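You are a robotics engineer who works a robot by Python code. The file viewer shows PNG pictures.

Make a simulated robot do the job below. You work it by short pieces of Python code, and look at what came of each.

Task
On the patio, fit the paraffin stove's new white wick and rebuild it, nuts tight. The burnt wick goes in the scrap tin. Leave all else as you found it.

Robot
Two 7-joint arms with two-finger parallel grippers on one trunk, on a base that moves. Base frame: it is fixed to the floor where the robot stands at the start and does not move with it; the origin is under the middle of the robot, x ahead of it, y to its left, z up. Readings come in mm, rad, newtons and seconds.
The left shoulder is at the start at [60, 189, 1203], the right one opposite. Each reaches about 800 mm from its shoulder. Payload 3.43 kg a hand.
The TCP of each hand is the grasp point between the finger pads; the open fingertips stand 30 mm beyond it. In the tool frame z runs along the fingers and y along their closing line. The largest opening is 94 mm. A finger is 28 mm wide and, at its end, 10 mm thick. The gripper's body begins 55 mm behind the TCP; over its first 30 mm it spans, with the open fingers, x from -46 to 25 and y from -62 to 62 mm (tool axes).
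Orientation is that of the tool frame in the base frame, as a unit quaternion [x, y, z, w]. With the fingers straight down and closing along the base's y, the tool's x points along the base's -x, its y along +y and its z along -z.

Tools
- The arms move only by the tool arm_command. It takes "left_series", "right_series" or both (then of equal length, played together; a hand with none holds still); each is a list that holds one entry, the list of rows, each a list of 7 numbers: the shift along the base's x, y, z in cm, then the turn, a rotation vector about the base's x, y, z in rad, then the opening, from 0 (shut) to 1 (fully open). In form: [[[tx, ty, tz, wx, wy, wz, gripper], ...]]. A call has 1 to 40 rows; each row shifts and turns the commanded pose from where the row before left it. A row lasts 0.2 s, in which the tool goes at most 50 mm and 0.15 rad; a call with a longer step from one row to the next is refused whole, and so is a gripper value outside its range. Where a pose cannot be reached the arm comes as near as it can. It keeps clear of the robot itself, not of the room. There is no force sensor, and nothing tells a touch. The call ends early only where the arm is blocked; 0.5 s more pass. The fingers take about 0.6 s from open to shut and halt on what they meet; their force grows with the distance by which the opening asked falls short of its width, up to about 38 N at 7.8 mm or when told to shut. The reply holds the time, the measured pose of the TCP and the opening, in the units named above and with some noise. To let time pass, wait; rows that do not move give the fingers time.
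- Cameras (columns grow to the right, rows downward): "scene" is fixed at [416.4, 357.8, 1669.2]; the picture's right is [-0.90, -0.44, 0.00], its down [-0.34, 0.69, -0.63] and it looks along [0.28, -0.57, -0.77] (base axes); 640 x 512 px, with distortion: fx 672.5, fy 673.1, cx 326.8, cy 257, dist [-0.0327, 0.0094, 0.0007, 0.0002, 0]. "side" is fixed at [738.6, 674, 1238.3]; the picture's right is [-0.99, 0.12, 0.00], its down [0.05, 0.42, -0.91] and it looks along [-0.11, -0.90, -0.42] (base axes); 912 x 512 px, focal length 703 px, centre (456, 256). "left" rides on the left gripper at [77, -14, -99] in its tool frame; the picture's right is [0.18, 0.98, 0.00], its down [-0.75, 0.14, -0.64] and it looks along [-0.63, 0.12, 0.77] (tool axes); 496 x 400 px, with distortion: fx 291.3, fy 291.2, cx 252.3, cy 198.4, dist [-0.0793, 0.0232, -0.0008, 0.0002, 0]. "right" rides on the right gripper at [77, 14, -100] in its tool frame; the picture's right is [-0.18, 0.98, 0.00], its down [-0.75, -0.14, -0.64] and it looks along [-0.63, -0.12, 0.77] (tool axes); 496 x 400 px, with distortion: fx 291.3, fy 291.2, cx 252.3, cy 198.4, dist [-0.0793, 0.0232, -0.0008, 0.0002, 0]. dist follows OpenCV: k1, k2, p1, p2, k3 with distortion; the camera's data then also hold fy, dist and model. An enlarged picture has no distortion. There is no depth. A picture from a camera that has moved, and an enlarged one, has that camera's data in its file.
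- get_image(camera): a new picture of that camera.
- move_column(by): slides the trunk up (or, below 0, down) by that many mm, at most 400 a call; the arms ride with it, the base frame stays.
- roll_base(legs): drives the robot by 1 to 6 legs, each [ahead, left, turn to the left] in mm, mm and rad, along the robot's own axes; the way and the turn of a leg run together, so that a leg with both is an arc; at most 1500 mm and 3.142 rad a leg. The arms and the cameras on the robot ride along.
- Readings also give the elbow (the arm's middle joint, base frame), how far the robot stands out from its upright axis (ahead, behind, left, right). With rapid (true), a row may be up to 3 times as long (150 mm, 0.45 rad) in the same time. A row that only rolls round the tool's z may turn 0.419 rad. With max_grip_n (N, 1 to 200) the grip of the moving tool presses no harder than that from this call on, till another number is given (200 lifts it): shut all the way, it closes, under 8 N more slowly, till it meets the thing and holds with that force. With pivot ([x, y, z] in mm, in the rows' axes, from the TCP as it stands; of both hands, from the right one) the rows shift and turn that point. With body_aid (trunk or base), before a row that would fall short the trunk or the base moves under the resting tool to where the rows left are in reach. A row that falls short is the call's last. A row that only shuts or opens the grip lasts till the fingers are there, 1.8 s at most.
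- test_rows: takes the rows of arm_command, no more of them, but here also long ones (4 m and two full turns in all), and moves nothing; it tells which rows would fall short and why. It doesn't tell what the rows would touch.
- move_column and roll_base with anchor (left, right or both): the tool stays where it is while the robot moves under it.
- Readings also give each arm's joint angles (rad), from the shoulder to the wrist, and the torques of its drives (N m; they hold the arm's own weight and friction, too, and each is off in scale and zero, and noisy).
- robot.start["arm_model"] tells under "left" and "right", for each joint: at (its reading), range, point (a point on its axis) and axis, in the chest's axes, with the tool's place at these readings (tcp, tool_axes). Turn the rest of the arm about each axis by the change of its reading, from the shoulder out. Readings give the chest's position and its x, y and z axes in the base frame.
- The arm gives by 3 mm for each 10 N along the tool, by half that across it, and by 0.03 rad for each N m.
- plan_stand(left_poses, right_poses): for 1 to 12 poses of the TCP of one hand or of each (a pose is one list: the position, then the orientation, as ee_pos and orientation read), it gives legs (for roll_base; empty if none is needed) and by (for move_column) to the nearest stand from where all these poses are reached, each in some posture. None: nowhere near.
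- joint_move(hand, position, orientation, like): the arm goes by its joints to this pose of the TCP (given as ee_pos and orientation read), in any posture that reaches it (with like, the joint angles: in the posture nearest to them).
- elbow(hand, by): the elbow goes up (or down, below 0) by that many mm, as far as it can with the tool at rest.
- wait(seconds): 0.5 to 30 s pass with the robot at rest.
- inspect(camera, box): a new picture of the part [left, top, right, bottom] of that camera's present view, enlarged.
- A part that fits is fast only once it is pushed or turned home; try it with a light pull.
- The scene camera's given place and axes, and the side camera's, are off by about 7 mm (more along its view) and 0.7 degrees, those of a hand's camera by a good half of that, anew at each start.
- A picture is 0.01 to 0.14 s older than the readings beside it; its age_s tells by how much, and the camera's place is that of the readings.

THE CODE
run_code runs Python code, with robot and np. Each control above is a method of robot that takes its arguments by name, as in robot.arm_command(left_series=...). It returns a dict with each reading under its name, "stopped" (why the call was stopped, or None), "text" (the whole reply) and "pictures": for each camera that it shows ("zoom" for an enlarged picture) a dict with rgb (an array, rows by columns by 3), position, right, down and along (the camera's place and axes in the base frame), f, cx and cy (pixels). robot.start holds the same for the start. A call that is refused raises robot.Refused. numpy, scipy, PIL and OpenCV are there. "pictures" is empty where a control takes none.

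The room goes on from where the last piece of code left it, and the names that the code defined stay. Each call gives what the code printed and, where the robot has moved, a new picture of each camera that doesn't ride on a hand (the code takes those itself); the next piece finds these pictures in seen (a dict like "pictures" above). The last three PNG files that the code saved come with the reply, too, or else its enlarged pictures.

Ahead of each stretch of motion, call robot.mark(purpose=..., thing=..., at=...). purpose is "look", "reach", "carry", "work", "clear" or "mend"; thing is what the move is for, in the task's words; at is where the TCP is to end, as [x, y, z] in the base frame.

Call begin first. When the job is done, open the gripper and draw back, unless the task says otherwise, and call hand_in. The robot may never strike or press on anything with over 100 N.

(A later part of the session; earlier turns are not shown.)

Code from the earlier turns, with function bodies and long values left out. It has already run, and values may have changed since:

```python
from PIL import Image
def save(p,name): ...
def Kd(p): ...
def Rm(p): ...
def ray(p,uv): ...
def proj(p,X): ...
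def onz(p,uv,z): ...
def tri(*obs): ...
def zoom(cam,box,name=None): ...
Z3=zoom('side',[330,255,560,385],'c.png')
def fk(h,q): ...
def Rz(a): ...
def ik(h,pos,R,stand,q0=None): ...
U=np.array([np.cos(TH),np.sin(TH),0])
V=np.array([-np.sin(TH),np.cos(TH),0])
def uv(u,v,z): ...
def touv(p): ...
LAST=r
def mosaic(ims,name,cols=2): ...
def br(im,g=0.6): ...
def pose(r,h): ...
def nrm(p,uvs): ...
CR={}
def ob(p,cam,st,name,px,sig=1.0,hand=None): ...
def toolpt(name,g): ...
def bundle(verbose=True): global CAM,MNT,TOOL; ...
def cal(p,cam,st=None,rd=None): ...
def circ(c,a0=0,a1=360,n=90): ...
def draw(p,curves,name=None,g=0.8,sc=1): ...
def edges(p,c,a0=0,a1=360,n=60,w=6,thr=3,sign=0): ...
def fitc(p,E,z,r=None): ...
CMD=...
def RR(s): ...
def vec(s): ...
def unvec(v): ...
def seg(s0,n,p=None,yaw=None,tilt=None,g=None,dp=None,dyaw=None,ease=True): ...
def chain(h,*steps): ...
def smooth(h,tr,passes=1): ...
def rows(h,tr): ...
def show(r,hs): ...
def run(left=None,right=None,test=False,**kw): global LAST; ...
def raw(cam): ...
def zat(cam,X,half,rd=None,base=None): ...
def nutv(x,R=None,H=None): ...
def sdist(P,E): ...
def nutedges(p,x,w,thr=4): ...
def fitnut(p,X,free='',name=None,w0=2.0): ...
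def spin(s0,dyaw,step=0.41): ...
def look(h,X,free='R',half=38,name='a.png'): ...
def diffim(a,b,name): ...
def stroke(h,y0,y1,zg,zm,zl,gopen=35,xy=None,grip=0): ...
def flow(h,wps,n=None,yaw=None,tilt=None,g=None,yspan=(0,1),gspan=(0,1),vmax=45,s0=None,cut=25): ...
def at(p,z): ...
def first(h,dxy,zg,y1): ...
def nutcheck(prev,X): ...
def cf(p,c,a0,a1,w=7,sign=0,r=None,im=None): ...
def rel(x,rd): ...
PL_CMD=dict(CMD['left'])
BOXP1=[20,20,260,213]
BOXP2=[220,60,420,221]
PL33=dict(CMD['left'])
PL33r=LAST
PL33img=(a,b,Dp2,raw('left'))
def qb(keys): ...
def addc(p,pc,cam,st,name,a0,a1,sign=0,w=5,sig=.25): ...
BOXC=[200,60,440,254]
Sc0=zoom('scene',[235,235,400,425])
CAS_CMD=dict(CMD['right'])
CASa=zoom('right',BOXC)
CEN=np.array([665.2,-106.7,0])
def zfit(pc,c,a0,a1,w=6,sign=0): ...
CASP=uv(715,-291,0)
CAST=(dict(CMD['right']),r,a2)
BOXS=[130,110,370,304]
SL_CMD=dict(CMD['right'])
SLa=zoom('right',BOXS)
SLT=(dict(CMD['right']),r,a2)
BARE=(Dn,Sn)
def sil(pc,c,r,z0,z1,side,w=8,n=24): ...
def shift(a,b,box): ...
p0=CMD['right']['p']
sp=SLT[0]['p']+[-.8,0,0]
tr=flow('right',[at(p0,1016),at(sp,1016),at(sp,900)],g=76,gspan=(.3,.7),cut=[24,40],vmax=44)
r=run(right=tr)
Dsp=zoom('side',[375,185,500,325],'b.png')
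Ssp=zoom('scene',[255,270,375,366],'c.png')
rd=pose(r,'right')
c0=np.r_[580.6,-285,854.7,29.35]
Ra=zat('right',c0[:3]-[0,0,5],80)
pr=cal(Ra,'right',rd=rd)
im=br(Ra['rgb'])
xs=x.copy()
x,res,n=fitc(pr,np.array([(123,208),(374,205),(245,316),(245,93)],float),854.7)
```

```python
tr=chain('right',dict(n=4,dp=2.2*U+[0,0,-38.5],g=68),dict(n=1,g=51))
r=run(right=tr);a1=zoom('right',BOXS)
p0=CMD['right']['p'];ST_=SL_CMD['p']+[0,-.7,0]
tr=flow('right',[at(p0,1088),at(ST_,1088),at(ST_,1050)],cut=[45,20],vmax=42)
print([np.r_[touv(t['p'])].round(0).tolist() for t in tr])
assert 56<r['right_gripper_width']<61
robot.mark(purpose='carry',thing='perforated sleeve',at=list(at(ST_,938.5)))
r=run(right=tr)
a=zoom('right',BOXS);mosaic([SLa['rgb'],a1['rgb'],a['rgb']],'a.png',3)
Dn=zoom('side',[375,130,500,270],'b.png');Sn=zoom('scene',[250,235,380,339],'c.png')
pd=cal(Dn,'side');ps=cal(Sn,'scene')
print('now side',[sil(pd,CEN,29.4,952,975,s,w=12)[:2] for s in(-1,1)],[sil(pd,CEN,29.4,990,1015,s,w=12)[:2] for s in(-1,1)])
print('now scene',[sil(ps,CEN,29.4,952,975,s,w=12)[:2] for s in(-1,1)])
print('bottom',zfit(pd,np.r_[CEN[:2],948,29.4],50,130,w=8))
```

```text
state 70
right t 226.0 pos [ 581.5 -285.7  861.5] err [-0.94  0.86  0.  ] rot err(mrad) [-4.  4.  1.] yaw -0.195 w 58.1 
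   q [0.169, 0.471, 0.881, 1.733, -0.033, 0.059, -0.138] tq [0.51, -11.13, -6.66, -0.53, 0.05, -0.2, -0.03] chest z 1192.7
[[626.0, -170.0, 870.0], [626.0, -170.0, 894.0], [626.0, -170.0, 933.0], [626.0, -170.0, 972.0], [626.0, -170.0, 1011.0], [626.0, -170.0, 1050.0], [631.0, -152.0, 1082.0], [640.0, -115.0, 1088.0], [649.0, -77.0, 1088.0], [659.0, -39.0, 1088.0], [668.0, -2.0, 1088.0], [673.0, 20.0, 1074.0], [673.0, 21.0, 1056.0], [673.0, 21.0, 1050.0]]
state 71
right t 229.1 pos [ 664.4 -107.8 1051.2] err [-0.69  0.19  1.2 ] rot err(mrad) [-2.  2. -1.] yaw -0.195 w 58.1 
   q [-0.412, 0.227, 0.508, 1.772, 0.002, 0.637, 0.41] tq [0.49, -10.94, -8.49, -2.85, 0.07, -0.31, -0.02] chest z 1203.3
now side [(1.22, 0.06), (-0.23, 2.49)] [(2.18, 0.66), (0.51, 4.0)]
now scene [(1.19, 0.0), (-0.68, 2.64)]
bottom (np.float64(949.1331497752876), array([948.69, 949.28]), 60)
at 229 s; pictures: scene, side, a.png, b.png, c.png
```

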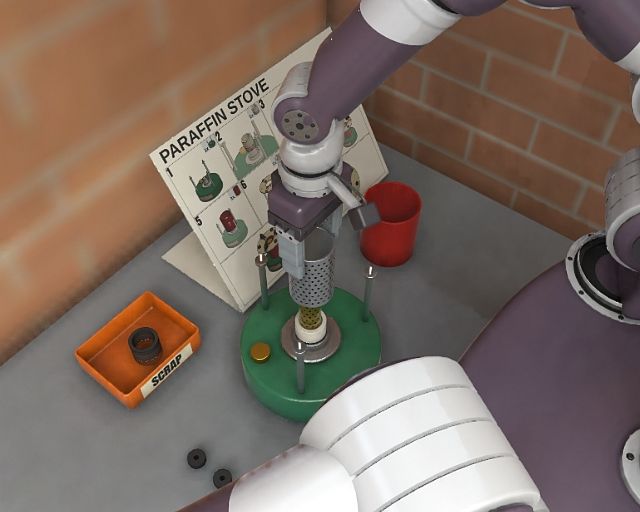

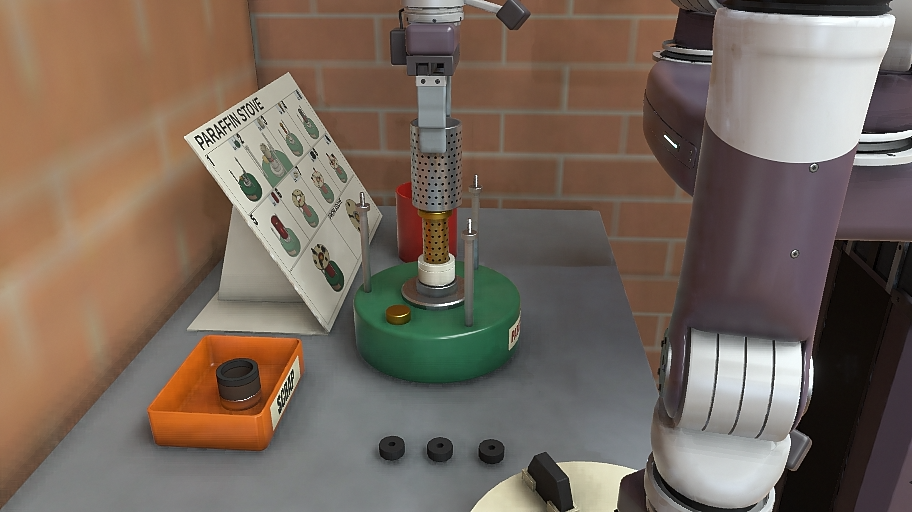

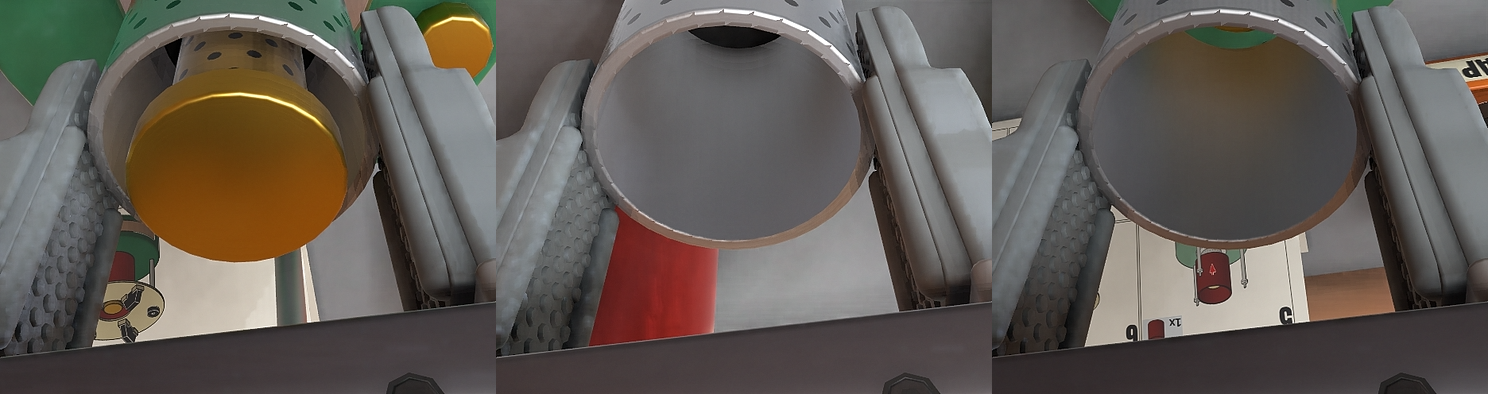

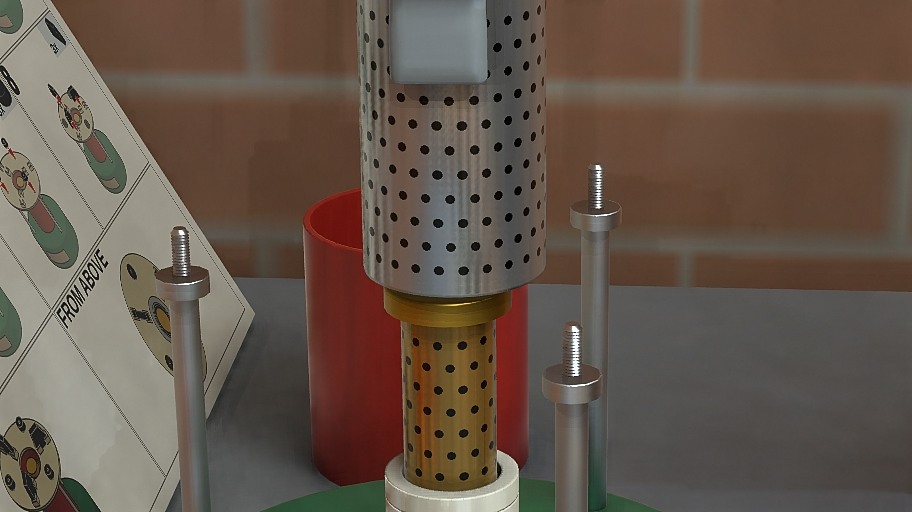

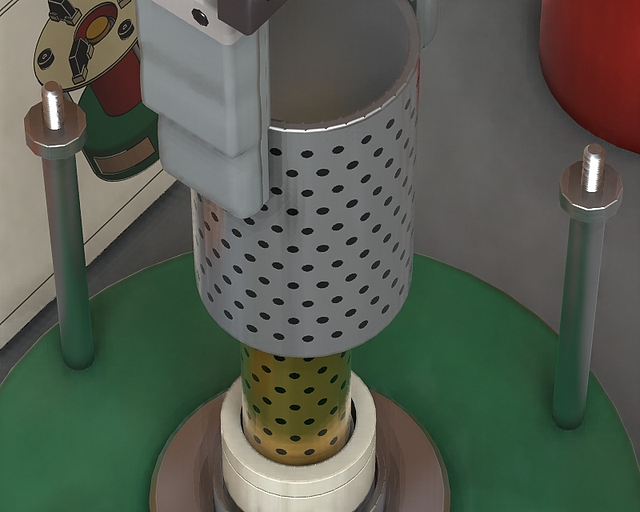

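```python
tr=chain('right',dict(n=1,dp=[1.3,.2,-4]),dict(n=5,dp=[0,0,-91]))
r=run(right=tr)
Dn=zoom('side',[385,225,490,310],'b.png');Sn=zoom('scene',[268,295,358,367],'c.png')
pd=cal(Dn,'side');ps=cal(Sn,'scene')
print('now side',[sil(pd,CEN,29.4,856,880,s,w=9)[:2] for s in(-1,1)],'cup',[sil(cal(BARE[0],'side'),CEN,25.6,838,847,s)[:2] for s in(-1,1)])
print('now scene',[sil(ps,CEN,29.4,856,880,s,w=9)[:2] for s in(-1,1)],'cup',[sil(cal(BARE[1],'scene'),CEN,25.6,839,847,s)[:2] for s in(-1,1)])
print('bottom',zfit(pd,np.r_[CEN[:2],854,29.4],50,130,w=8))
rd=pose(LAST,'right');Ra=zoom('right',[165,0,335,137]);pr=cal(Ra,'right',rd=rd);im=br(Ra['rgb'])
x,res,k,E=cf(pr,np.r_[CEN[:2],835.5,44.6],70,270,w=7,sign=-1,im=im);print('disc',x,res,'rel',rel(x,rd),x[:2]-rd[0][:2]);Image.fromarray(im).save('a.png')
```

```text
state 72
right t 230.7 pos [ 666.5 -106.1  955.2] err [0.11 1.69 0.2 ] rot err(mrad) [-4.  2. -1.] yaw -0.195 w 58.1 
   q [-0.412, 0.435, 0.621, 1.689, 0.002, 0.398, 0.412] tq [0.42, -12.35, -8.26, -1.84, 0.11, -0.34, -0.08] chest z 1203.3
now side [(0.84, 0.75), (-0.08, 0.04)] cup [(-0.41, 0.01), (-0.29, 0.04)]
now scene [(-0.49, 0.63), (-0.55, 0.74)] cup [(-0.41, 0.05), (-0.45, 0.09)]
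bottom (np.float64(852.359972665379), array([852.31, 852.38]), 60)
disc [ 666.03 -106.51  835.5    44.8 ] 0.05 rel [  0.19   0.01 119.7 ] [-0.47 -0.41]
at 231 s; pictures: scene, side, b.png, c.png, a.png
```

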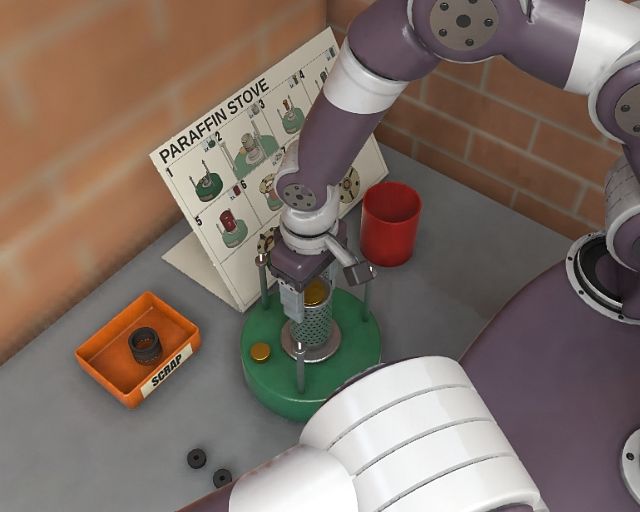

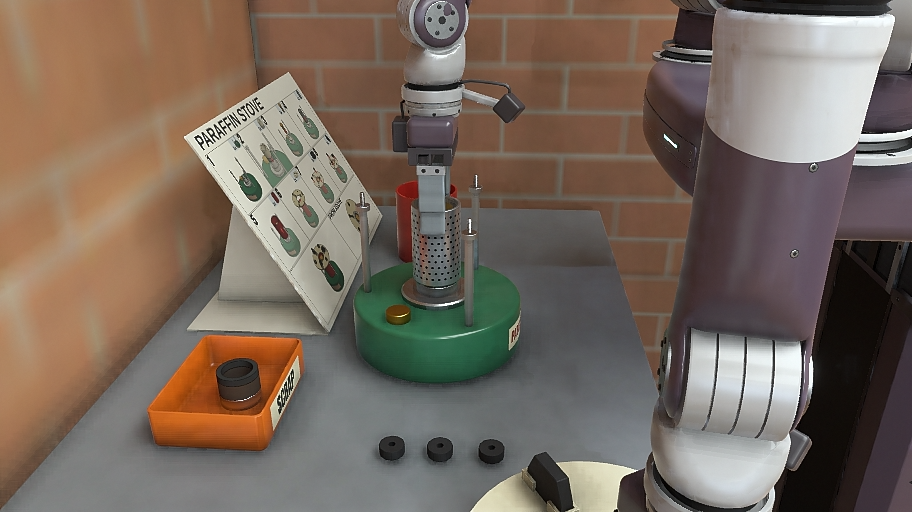

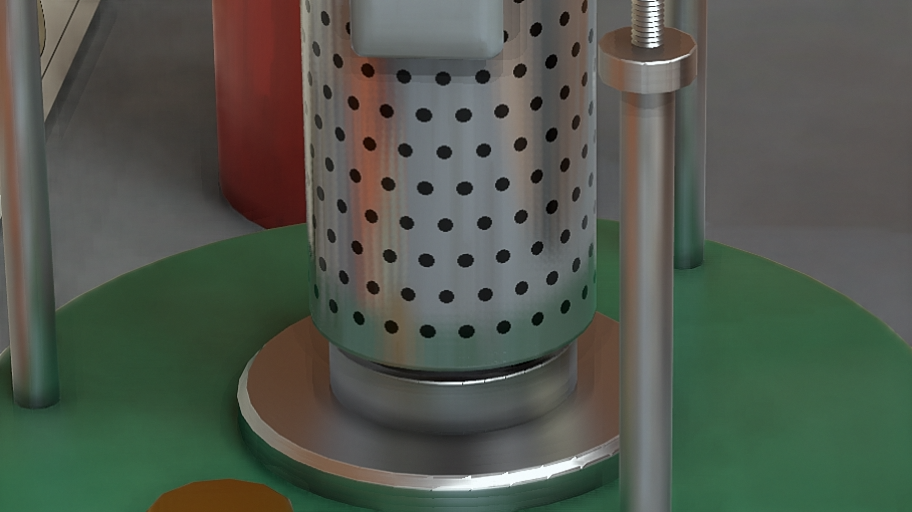

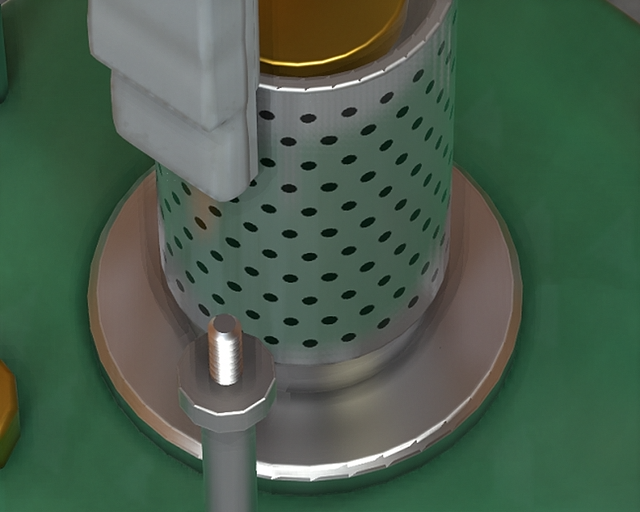

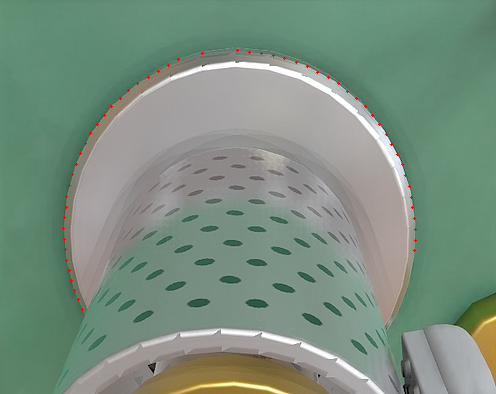

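```python
tr=chain('right',dict(n=1,dp=[.1,-.45,-2]),dict(n=4,dp=[0,0,-15.3],ease=False))
r=run(right=tr)
Dn=zoom('side',[385,225,490,310],'b.png');a=zoom('right',BOXS);mosaic([SLa['rgb'],a['rgb']],'a.png')
print('bottom',zfit(cal(Dn,'side'),np.r_[CEN[:2],837,29.4],50,130,w=8))
```

```text
state 73
right t 232.0 pos [ 664.9 -105.5  937.4] err [-1.59  2.74 -0.3 ] rot err(mrad) [-4.  2. -1.] yaw -0.195 w 58.1 
   q [-0.412, 0.475, 0.637, 1.669, 0.0, 0.363, 0.412] tq [0.23, -11.66, -8.47, -2.17, 0.17, -0.38, -0.1] chest z 1203.3
bottom (np.float64(836.5814708288032), array([836.54, 836.6 ]), 60)
at 232 s; pictures: scene, side, b.png, a.png
```

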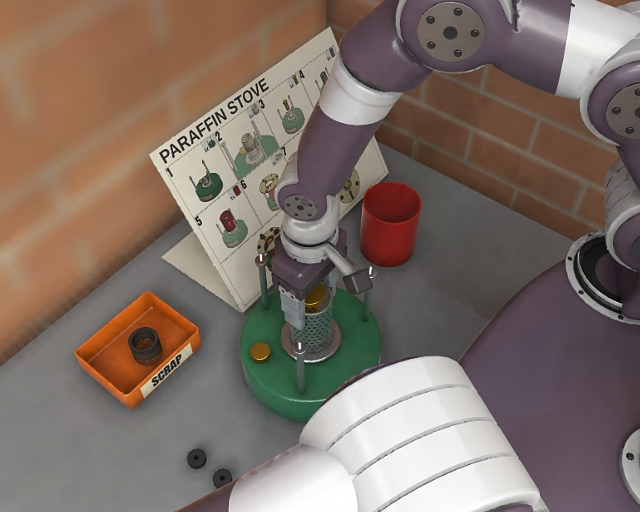

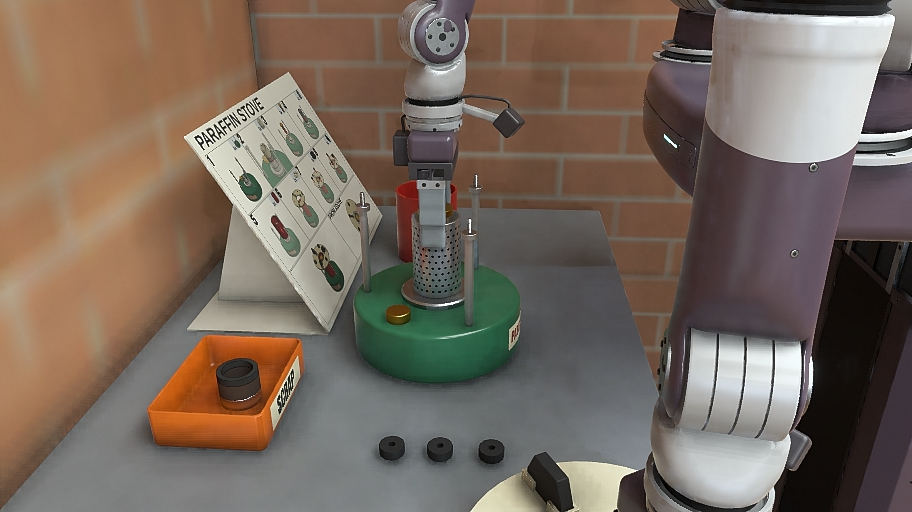

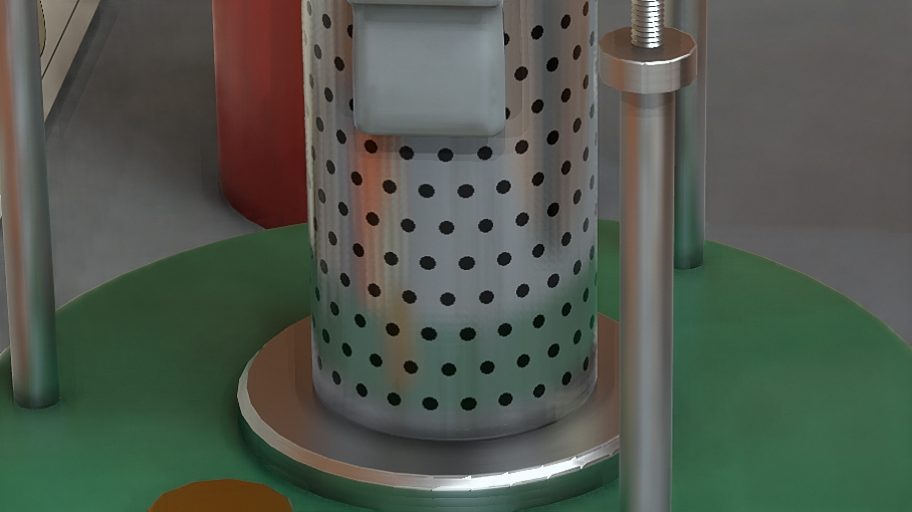

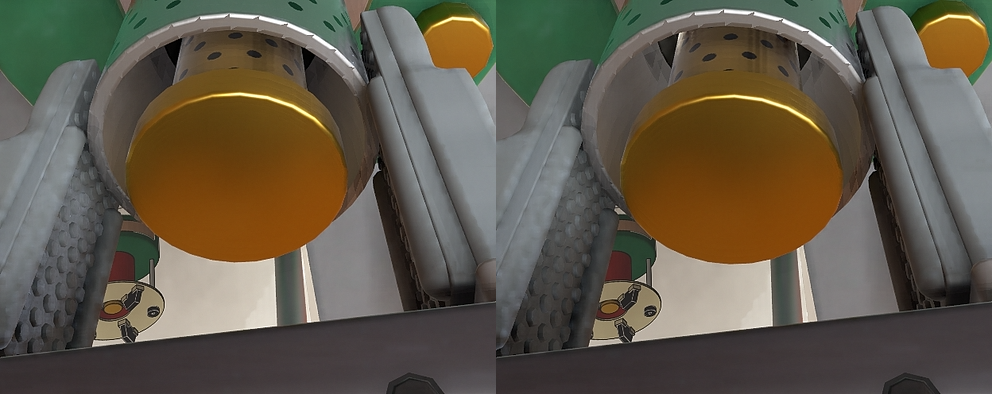

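```python
robot.mark(purpose='clear',thing='perforated sleeve',at=list(at(CEN,1000)))
r=run(right=chain('right',dict(n=1,g=70)))
robot.mark(purpose='reach',thing='red casing',at=list(CAST[0]['p']))
p0=CMD['right']['p'];sp=CAST[0]['p']+[0,-1,0]
tr=flow('right',[at(p0,1016),at(sp,1016),at(sp,930)],g=16,gspan=(.35,.85),cut=[30,60],vmax=44)
print([np.r_[touv(t['p']),t['g']].round(0).tolist() for t in tr])
r=run(right=tr)
rd=pose(r,'right');cc=np.r_[(CASP+46*V)[:2]+[-.5,.3],871.0];Ra=zat('right',cc,100);pr=cal(Ra,'right',rd=rd);im=br(Ra['rgb'])
x,res,k,E=cf(pr,np.r_[cc,48.5],-40,130,im=im,w=8);print(x,res,'rel',rel(x,rd))
x,res,k,E=cf(pr,np.r_[x[:3],45.6],100,250,im=im,w=4);print(x,res,'rel',rel(x,rd))
mosaic([im,raw('right')['rgb']],'a.png');Dsl=zoom('side',[375,185,500,325],'b.png')
```

```text
state 74
right t 232.6 pos [ 664.9 -105.1  937.5] err [-1.59  3.14 -0.2 ] rot err(mrad) [-4.  4. -1.] yaw -0.195 w 70.3 
   q [-0.414, 0.475, 0.637, 1.667, -0.002, 0.365, 0.415] tq [0.41, -12.06, -8.05, -1.73, 0.11, -0.3, -0.08] chest z 1203.3
[[675.0, 21.0, 948.0, 70.0], [675.0, 21.0, 975.0, 70.0], [677.0, 7.0, 1013.0, 70.0], [682.0, -37.0, 1016.0, 70.0], [688.0, -80.0, 1016.0, 66.0], [694.0, -124.0, 1016.0, 58.0], [699.0, -167.0, 1016.0, 50.0], [705.0, -211.0, 1016.0, 41.0], [710.0, -254.0, 1014.0, 33.0], [715.0, -289.0, 990.0, 25.0], [715.0, -292.0, 957.0, 16.0], [715.0, -292.0, 937.0, 16.0], [715.0, -292.0, 930.0, 16.0]]
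state 75
right t 235.7 pos [ 644.1 -421.4  929.5] err [-2.23  1.69 -0.5 ] rot err(mrad) [4. 2. 1.] yaw -0.195 w 16.8 
   q [0.431, 0.618, 0.56, 1.492, 0.007, 0.473, -0.44] tq [0.76, -13.17, -8.59, -2.31, 0.08, -0.36, -0.1] chest z 1203.3
[ 654.04 -377.17  871.     48.37] 0.06 rel [-1.36 45.09 58.67]
[ 654.29 -376.95  871.     45.65] 0.09 rel [-1.55 45.36 58.67]
at 236 s; pictures: scene, side, a.png, b.png
```

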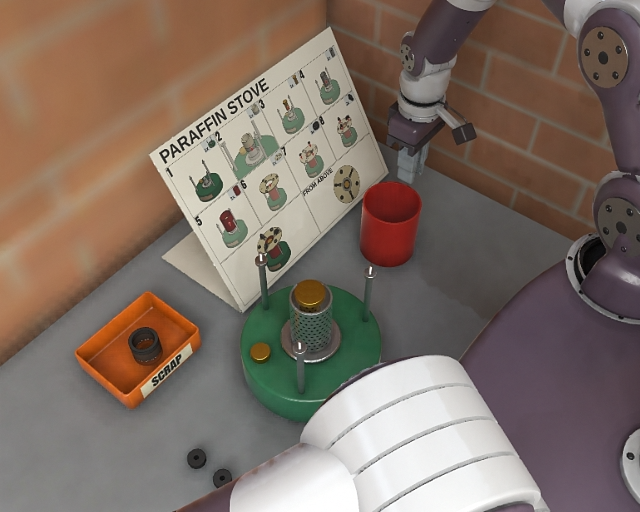

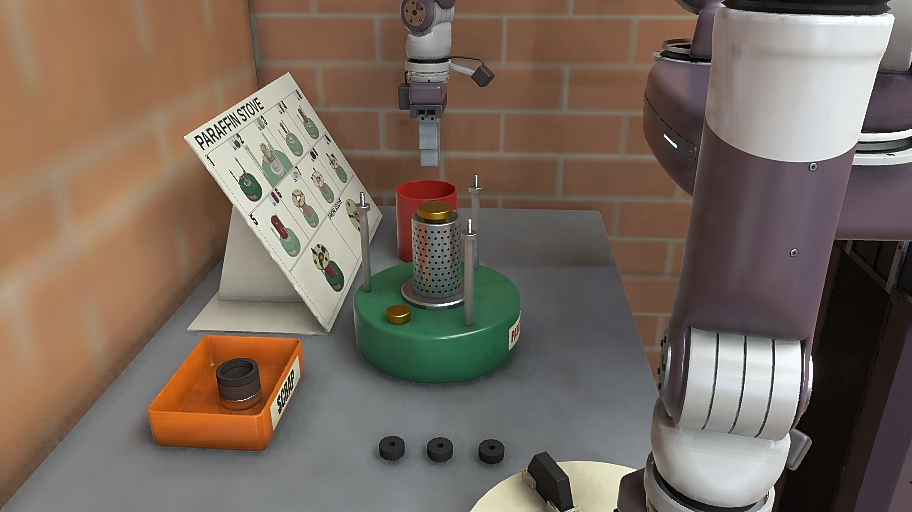

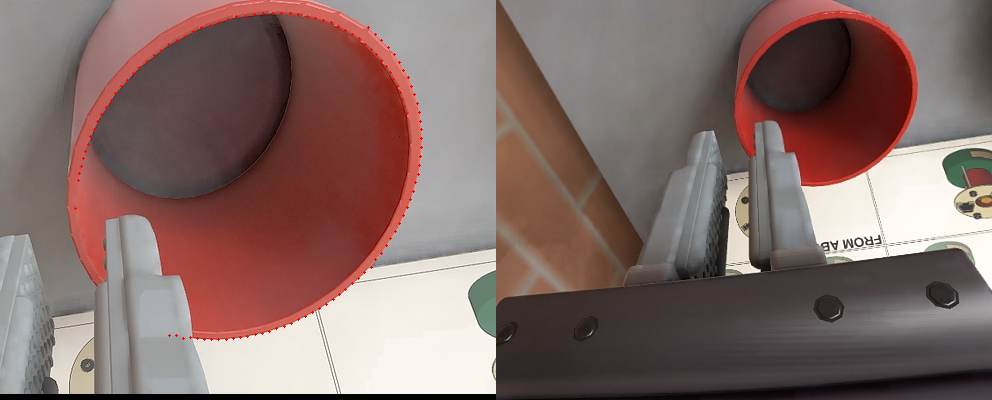

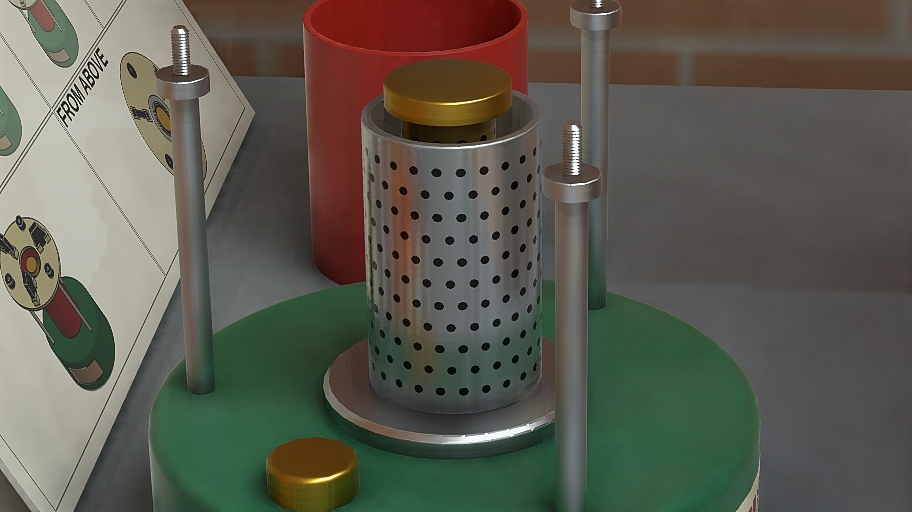

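```python
tr=chain('right',dict(n=4,dp=1.45*U-.7*V+[0,0,-48.5],g=11),dict(n=1,g=0))
r=run(right=tr);a1=zoom('right',BOXC)
assert 3<r['right_gripper_width']<7
p0=CMD['right']['p'];ST_=CAS_CMD['p']+[0,-1.5,0]
tr=flow('right',[at(p0,1112),at(ST_,1112),at(ST_,966)],cut=[65,26],vmax=42)
print([np.r_[touv(t['p'])].round(0).tolist() for t in tr])
robot.mark(purpose='carry',thing='red casing',at=list(at(ST_,950.5)))
r=run(right=tr)
a=zoom('right',BOXC);mosaic([CASa['rgb'],a1['rgb'],a['rgb']],'a.png',3)
Dn=zoom('side',[375,235,500,325],'b.png');Sn=zoom('scene',[260,290,365,374],'c.png')
pd=cal(Dn,'side');ps=cal(Sn,'scene')
print('now side',[sil(pd,CEN,48.5,846,870,s,w=12)[:2] for s in(-1,1)],'disc',[sil(cal(BARE[0],'side'),CEN,44.6,829,834,s)[:2] for s in(-1,1)],'orig',[sil(cal(Z3,'side'),CEN,48.5,846,870,s)[:2] for s in(-1,1)])
print('now scene',[sil(ps,CEN,48.5,846,880,s,w=12)[:2] for s in(-1,1)],'disc',[sil(cal(BARE[1],'scene'),CEN,44.6,829,834,s)[:2] for s in(-1,1)],'orig',[sil(cal(Sc0,'scene'),CEN,48.5,846,880,s)[:2] for s in(-1,1)])
print('bottom',zfit(pd,np.r_[CEN[:2],844,48.5],50,110,w=10))
```

```text
state 76
right t 237.3 pos [ 646.5 -422.8  882.3] err [-1.12  1.25  0.8 ] rot err(mrad) [-4.  2.  1.] yaw -0.195 w 4.3 
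   q [0.429, 0.75, 0.585, 1.412, -0.007, 0.394, -0.424] tq [0.56, -13.7, -8.8, -2.3, 0.07, -0.28, -0.07] chest z 1203.3
[[717.0, -293.0, 891.0], [717.0, -293.0, 916.0], [717.0, -293.0, 956.0], [717.0, -293.0, 996.0], [717.0, -293.0, 1036.0], [716.0, -288.0, 1076.0], [712.0, -263.0, 1105.0], [706.0, -224.0, 1112.0], [699.0, -184.0, 1112.0], [693.0, -144.0, 1112.0], [687.0, -105.0, 1112.0], [680.0, -65.0, 1112.0], [675.0, -29.0, 1102.0], [674.0, -25.0, 1062.0], [674.0, -25.0, 1022.0], [674.0, -25.0, 991.0], [674.0, -25.0, 972.0], [674.0, -25.0, 966.0]]
state 77
right t 241.2 pos [ 655.  -152.9  965.5] err [-2.01  0.31 -0.5 ] rot err(mrad) [ 0.  4. -1.] yaw -0.195 w 4.3 
   q [-0.286, 0.351, 0.649, 1.756, 0.005, 0.386, 0.281] tq [0.69, -11.88, -8.47, -1.85, 0.19, -0.35, -0.1] chest z 1203.3
now side [(1.09, 0.04), (1.27, 0.04)] disc [(-0.35, 0.52), (0.6, 0.04)] orig [(-0.69, 0.06), (-0.44, 0.06)]
now scene [(1.59, 0.05), (1.67, 0.05)] disc [(-0.58, 0.04), (-0.12, 0.0)] orig [(-0.11, 0.0), (0.0, 0.03)]
bottom (np.float64(844.962282960745), array([844.65, 845.04]), 60)
at 241 s; pictures: scene, side, a.png, b.png, c.png
```

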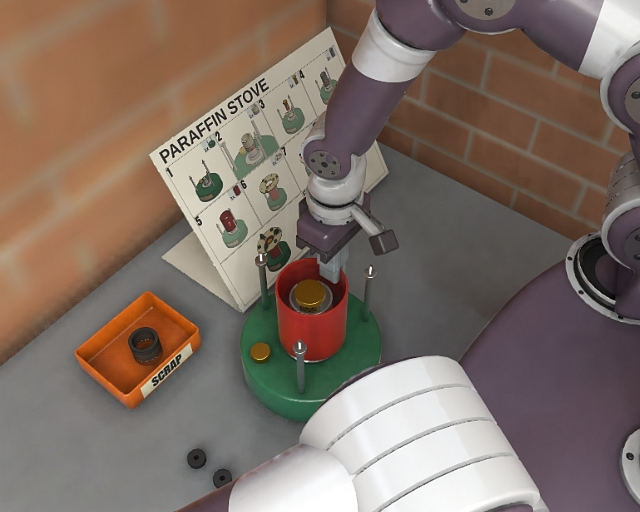

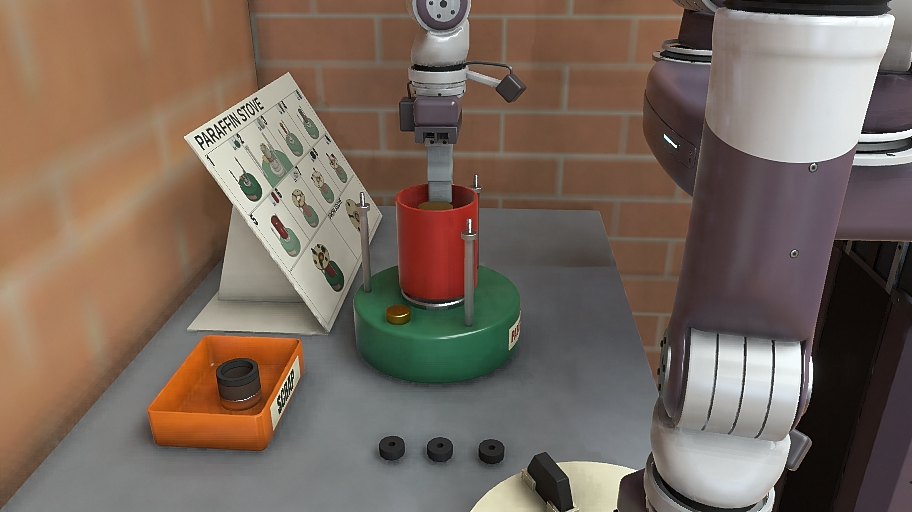

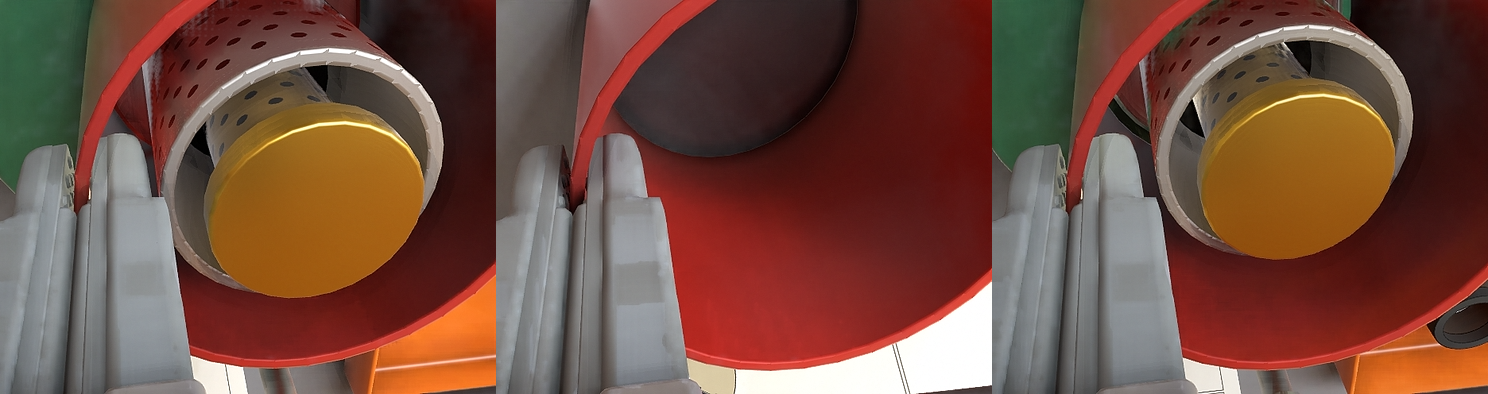

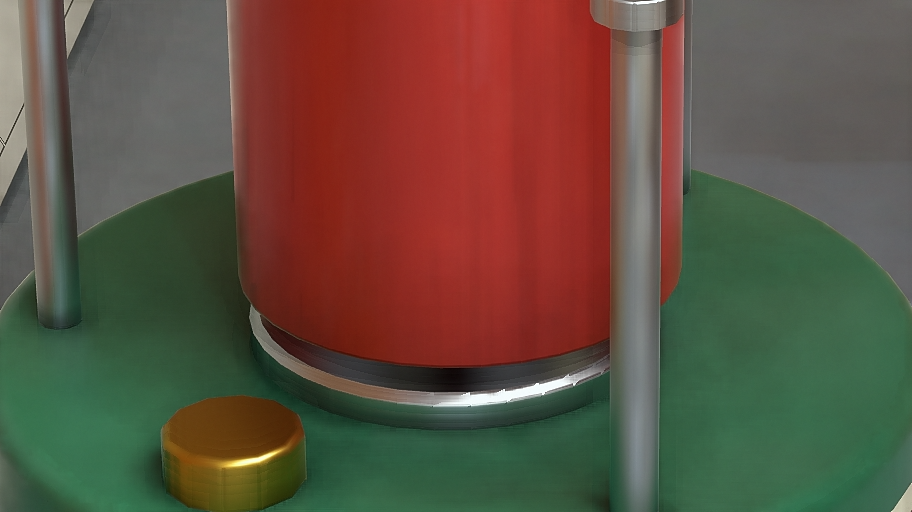

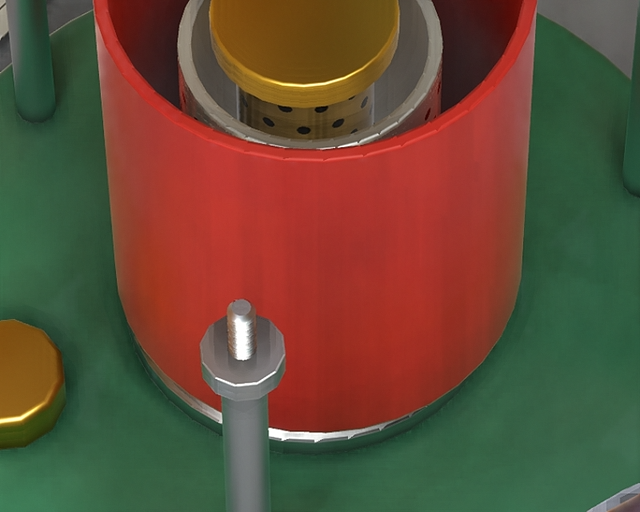

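```python
tr=chain('right',dict(n=2,dp=[1.6,1.15,-4],ease=False),dict(n=4,dp=[0,0,-13.3],ease=False))
r=run(right=tr)
Dn=zoom('side',[375,235,500,325],'b.png');a=zoom('right',BOXC);mosaic([CASa['rgb'],a['rgb']],'a.png');Sn=zoom('scene',[260,290,365,374],'c.png')
pd=cal(Dn,'side');ps=cal(Sn,'scene')
print('bottom',zfit(pd,np.r_[CEN[:2],829,48.5],50,110,w=8),zfit(ps,np.r_[CEN[:2],829,48.5],60,160,w=8))
print([sil(pd,CEN,48.5,846,870,s,w=12)[:2] for s in(-1,1)],[sil(ps,CEN,48.5,846,880,s,w=12)[:2] for s in(-1,1)])
```

```text
state 78
right t 242.7 pos [ 658.4 -149.2  949.4] err [-0.21  2.86  0.7 ] rot err(mrad) [ 0.  2. -1.] yaw -0.195 w 4.3 
   q [-0.29, 0.398, 0.665, 1.726, 0.005, 0.354, 0.284] tq [0.34, -10.82, -7.8, -2.14, 0.31, -0.49, -0.1] chest z 1203.4
bottom (np.float64(827.444754379909), array([827.31, 827.62]), 60) (np.float64(828.075886138579), array([826.62, 828.97]), 54)
[(-1.2, 0.04), (-0.79, 0.04)] [(-1.33, 0.05), (-1.19, 0.05)]
at 243 s; pictures: scene, side, b.png, a.png, c.png
```

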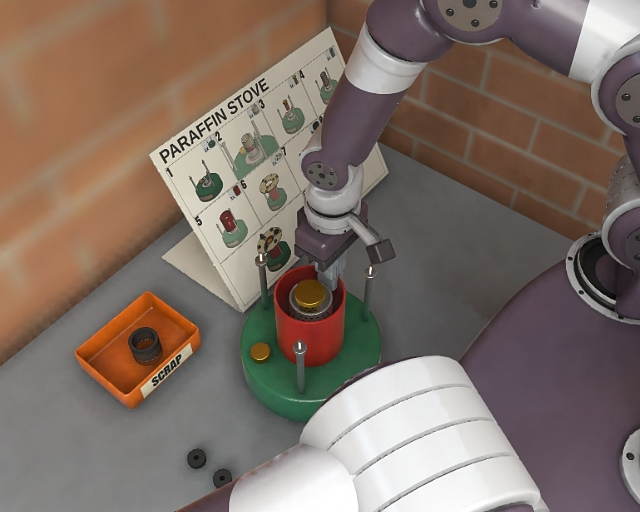

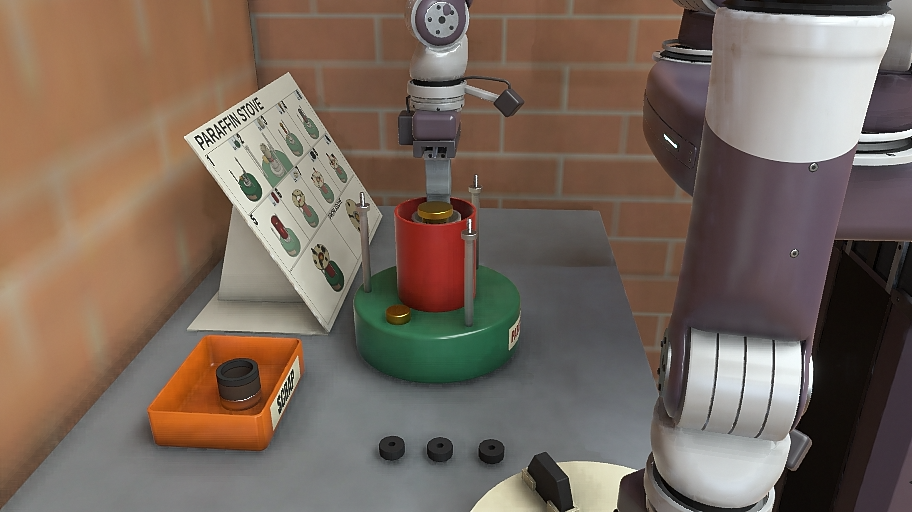

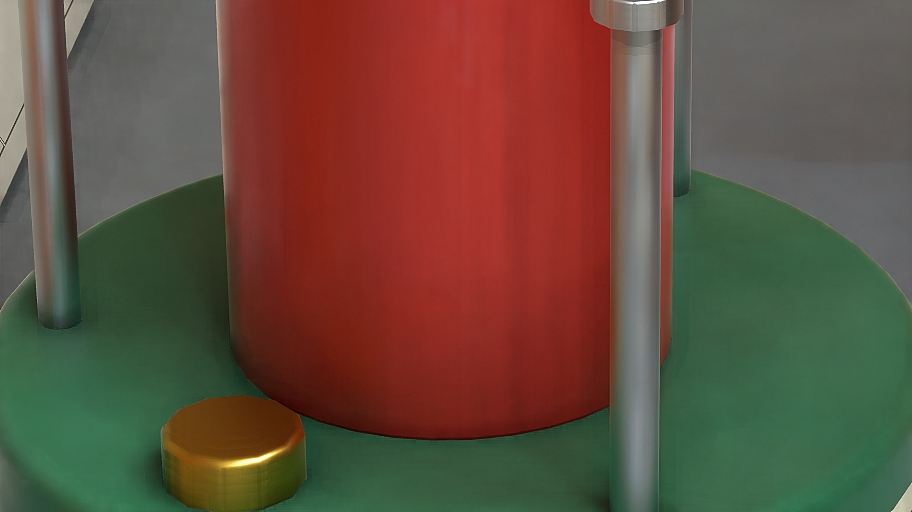

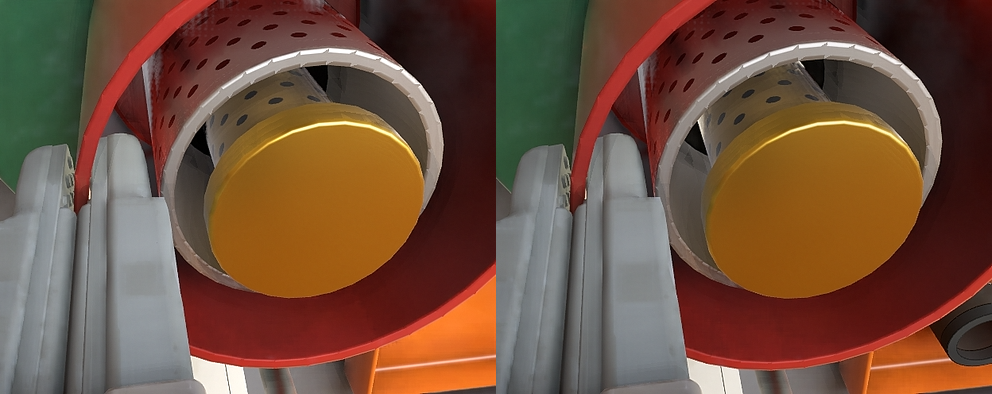

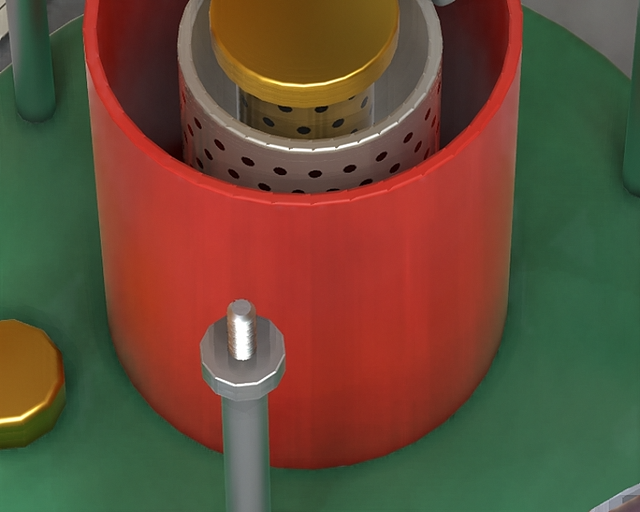

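```python
robot.mark(purpose='clear',thing='red casing',at=list(uv(560,-330,1020)))
r=run(right=chain('right',dict(n=1,dp=[-.6,-.5,.8]),dict(n=1,g=8.6),dict(n=3,dp=[0,0,30],ease=False)))
p0=CMD['right']['p']
trr=flow('right',[at(p0,1022),uv(640,-200,1022),uv(560,-330,1020)],g=60,gspan=(.3,1),cut=[20,80],vmax=44)
a=zoom('left',BOXP1);b=zoom('left',BOXP2);mosaic([br(q['rgb']) for q in(PL33img[0],PL33img[1],a,b)],'a.png')
pt=PL33['p']
trp=flow('left',[uv(590,470,855),uv(605,400,1022),at(pt,1022),at(pt,991)],vmax=36,cut=[50,70,18])
print(len(trr),len(trp));print([np.r_[touv(t['p'])].round(0).tolist() for t in trp]);run(left=trp,right=trr,test=True)
Dn=zoom('side',[380,180,490,242],'b.png');Sn=zoom('scene',[258,252,364,337],'c.png')
```

```text
state 79
right t 244.1 pos [ 657.5 -150.5  979.6] err [-0.51  2.06  0.1 ] rot err(mrad) [ 0.  2. -1.] yaw -0.195 w 9.0 
   q [-0.29, 0.323, 0.63, 1.765, 0.005, 0.424, 0.284] tq [0.33, -10.27, -8.25, -2.33, 0.1, -0.22, -0.04] chest z 1203.3
12 20
[[483.0, 479.0, 826.0], [504.0, 477.0, 832.0], [538.0, 474.0, 841.0], [570.0, 469.0, 855.0], [590.0, 458.0, 882.0], [595.0, 445.0, 915.0], [598.0, 431.0, 948.0], [601.0, 415.0, 979.0], [605.0, 391.0, 1005.0], [609.0, 359.0, 1019.0], [613.0, 324.0, 1022.0], [616.0, 288.0, 1022.0], [620.0, 253.0, 1022.0], [623.0, 217.0, 1022.0], [627.0, 182.0, 1022.0], [630.0, 146.0, 1022.0], [634.0, 111.0, 1022.0], [636.0, 87.0, 1013.0], [636.0, 86.0, 996.0], [636.0, 86.0, 991.0]]
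every row is in reach
at 244 s; pictures: scene, side, a.png, b.png, c.png
```

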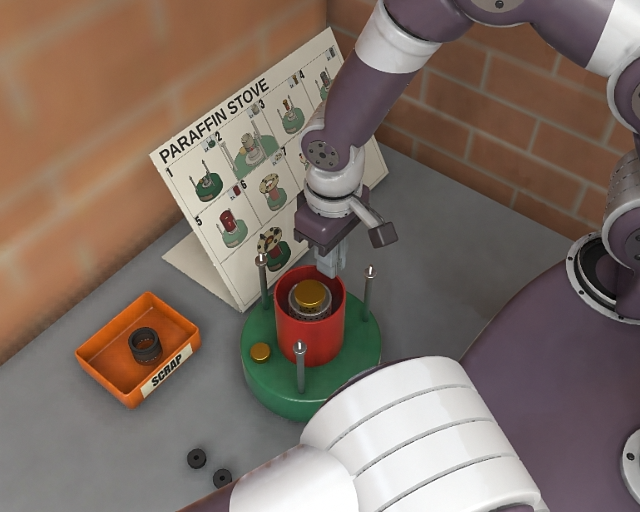

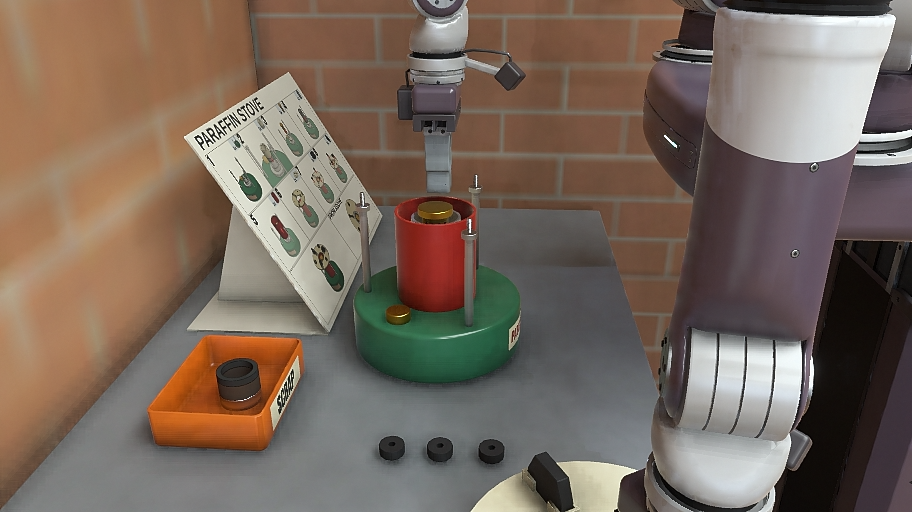

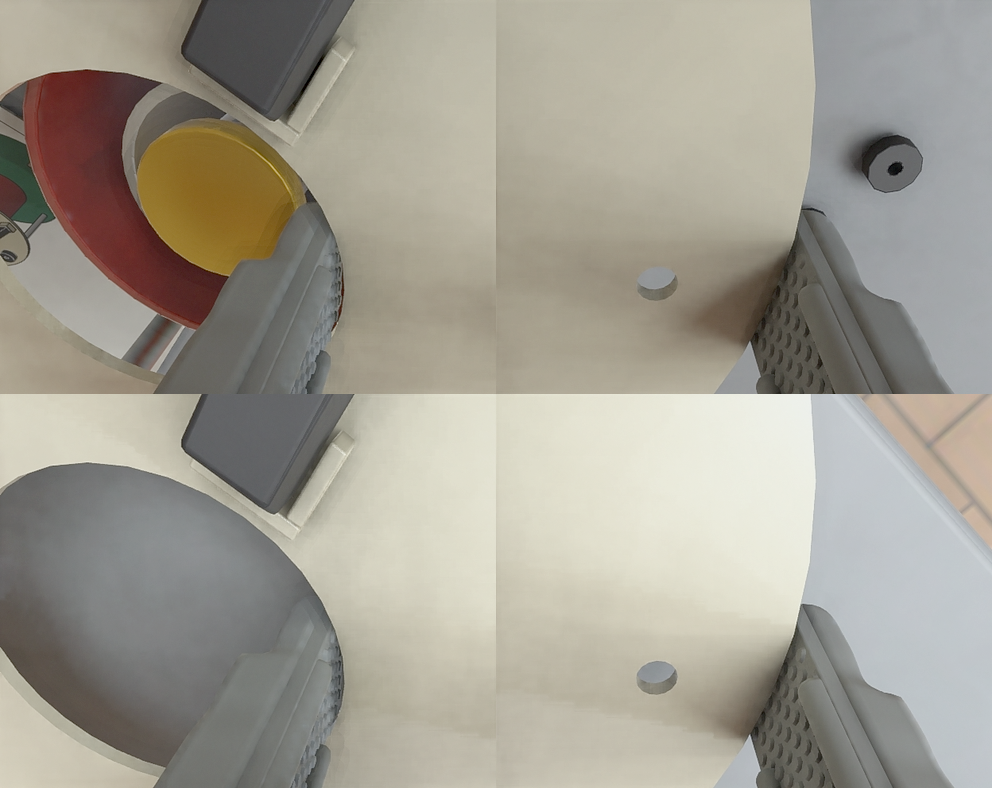

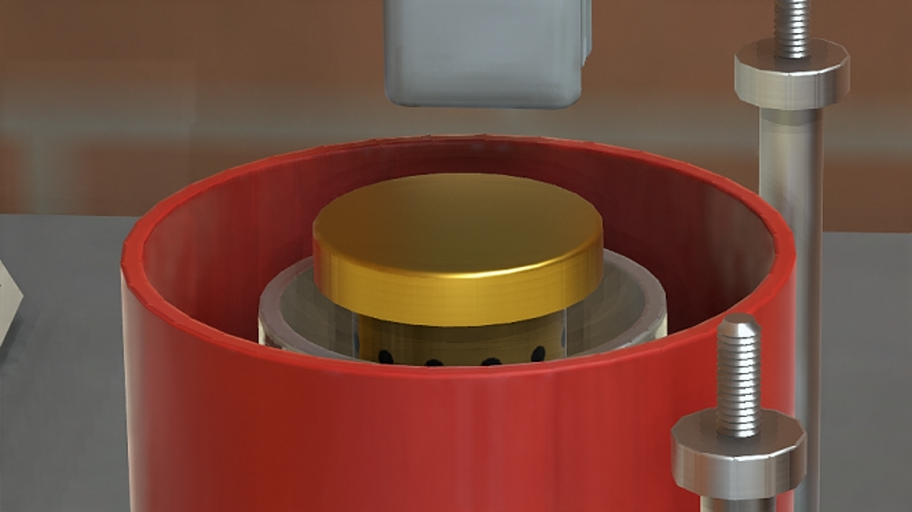

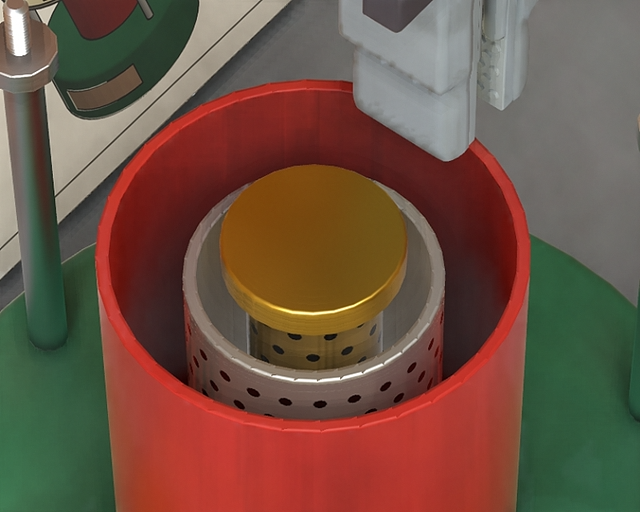

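```python
trp=flow('left',[uv(590,470,855),uv(605,400,1022),at(pt,1022),pt],vmax=36,cut=[50,70,18])
robot.mark(purpose='carry',thing='top plate',at=list(PL_CMD['p']))
r=run(left=trp,right=trr)
Dp3=zoom('side',[330,130,540,248],'b.png');a=zoom('left',BOXP1);b=zoom('left',BOXP2)
mosaic([br(q['rgb']) for q in(PL33img[0],PL33img[1],a,b)],'a.png');diffim(PL33img[2],Dp3,'c.png')
for n,bx in [('holeB',[105,208,165,236]),('restF',[275,15,425,190]),('restL',[165,160,385,360]),('restR',[745,105,855,260]),('finger',[605,80,750,170]),('postA',[565,448,645,505])]: print(n,shift(PL33img[2],Dp3,bx))
print(PL33r['left_ee_pos'],PL33r['left_orientation'],r['left_ee_pos'],r['left_orientation'])
```

```text
state 80
left t 249.5 pos [641.2 -36.4 988.4] err [-0.02  0.56  1.2 ] rot err(mrad) [ 3. -1. -3.] yaw 0.33 w 74.4 
   q [-0.525, 0.278, 0.632, 1.812, 0.017, 0.405, 1.033] tq [0.51, -12.43, -11.9, -4.72, -0.03, -0.72, -0.06] chest z 1203.6
right t 249.5 pos [ 484.2 -429.7 1019. ] err [-2.54  1.1  -1.  ] rot err(mrad) [ 4. -0.  3.] yaw -0.195 w 60.3 
   q [0.773, 0.115, 0.627, 1.957, 0.007, 0.445, -0.784] tq [0.39, -8.55, -7.55, -2.28, 0.1, -0.26, -0.07] chest z 1203.6
holeB (array([3.76, 0.11]), 0.961)
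restF (array([ 4.11, -0.77]), 0.972)
restL (array([2.34, 0.06]), 0.991)
restR (array([ 3.81, -2.03]), 0.966)
finger (array([ 3.89, -2.06]), 0.989)
postA (array([-0.03,  0.  ]), 0.987)
[641.1, -37.0, 987.3] [-0.163, 0.987, -0.008, 0.003] [641.2, -36.4, 988.4] [-0.163, 0.987, -0.007, 0.002]
at 250 s; pictures: scene, side, b.png, a.png, c.png
```

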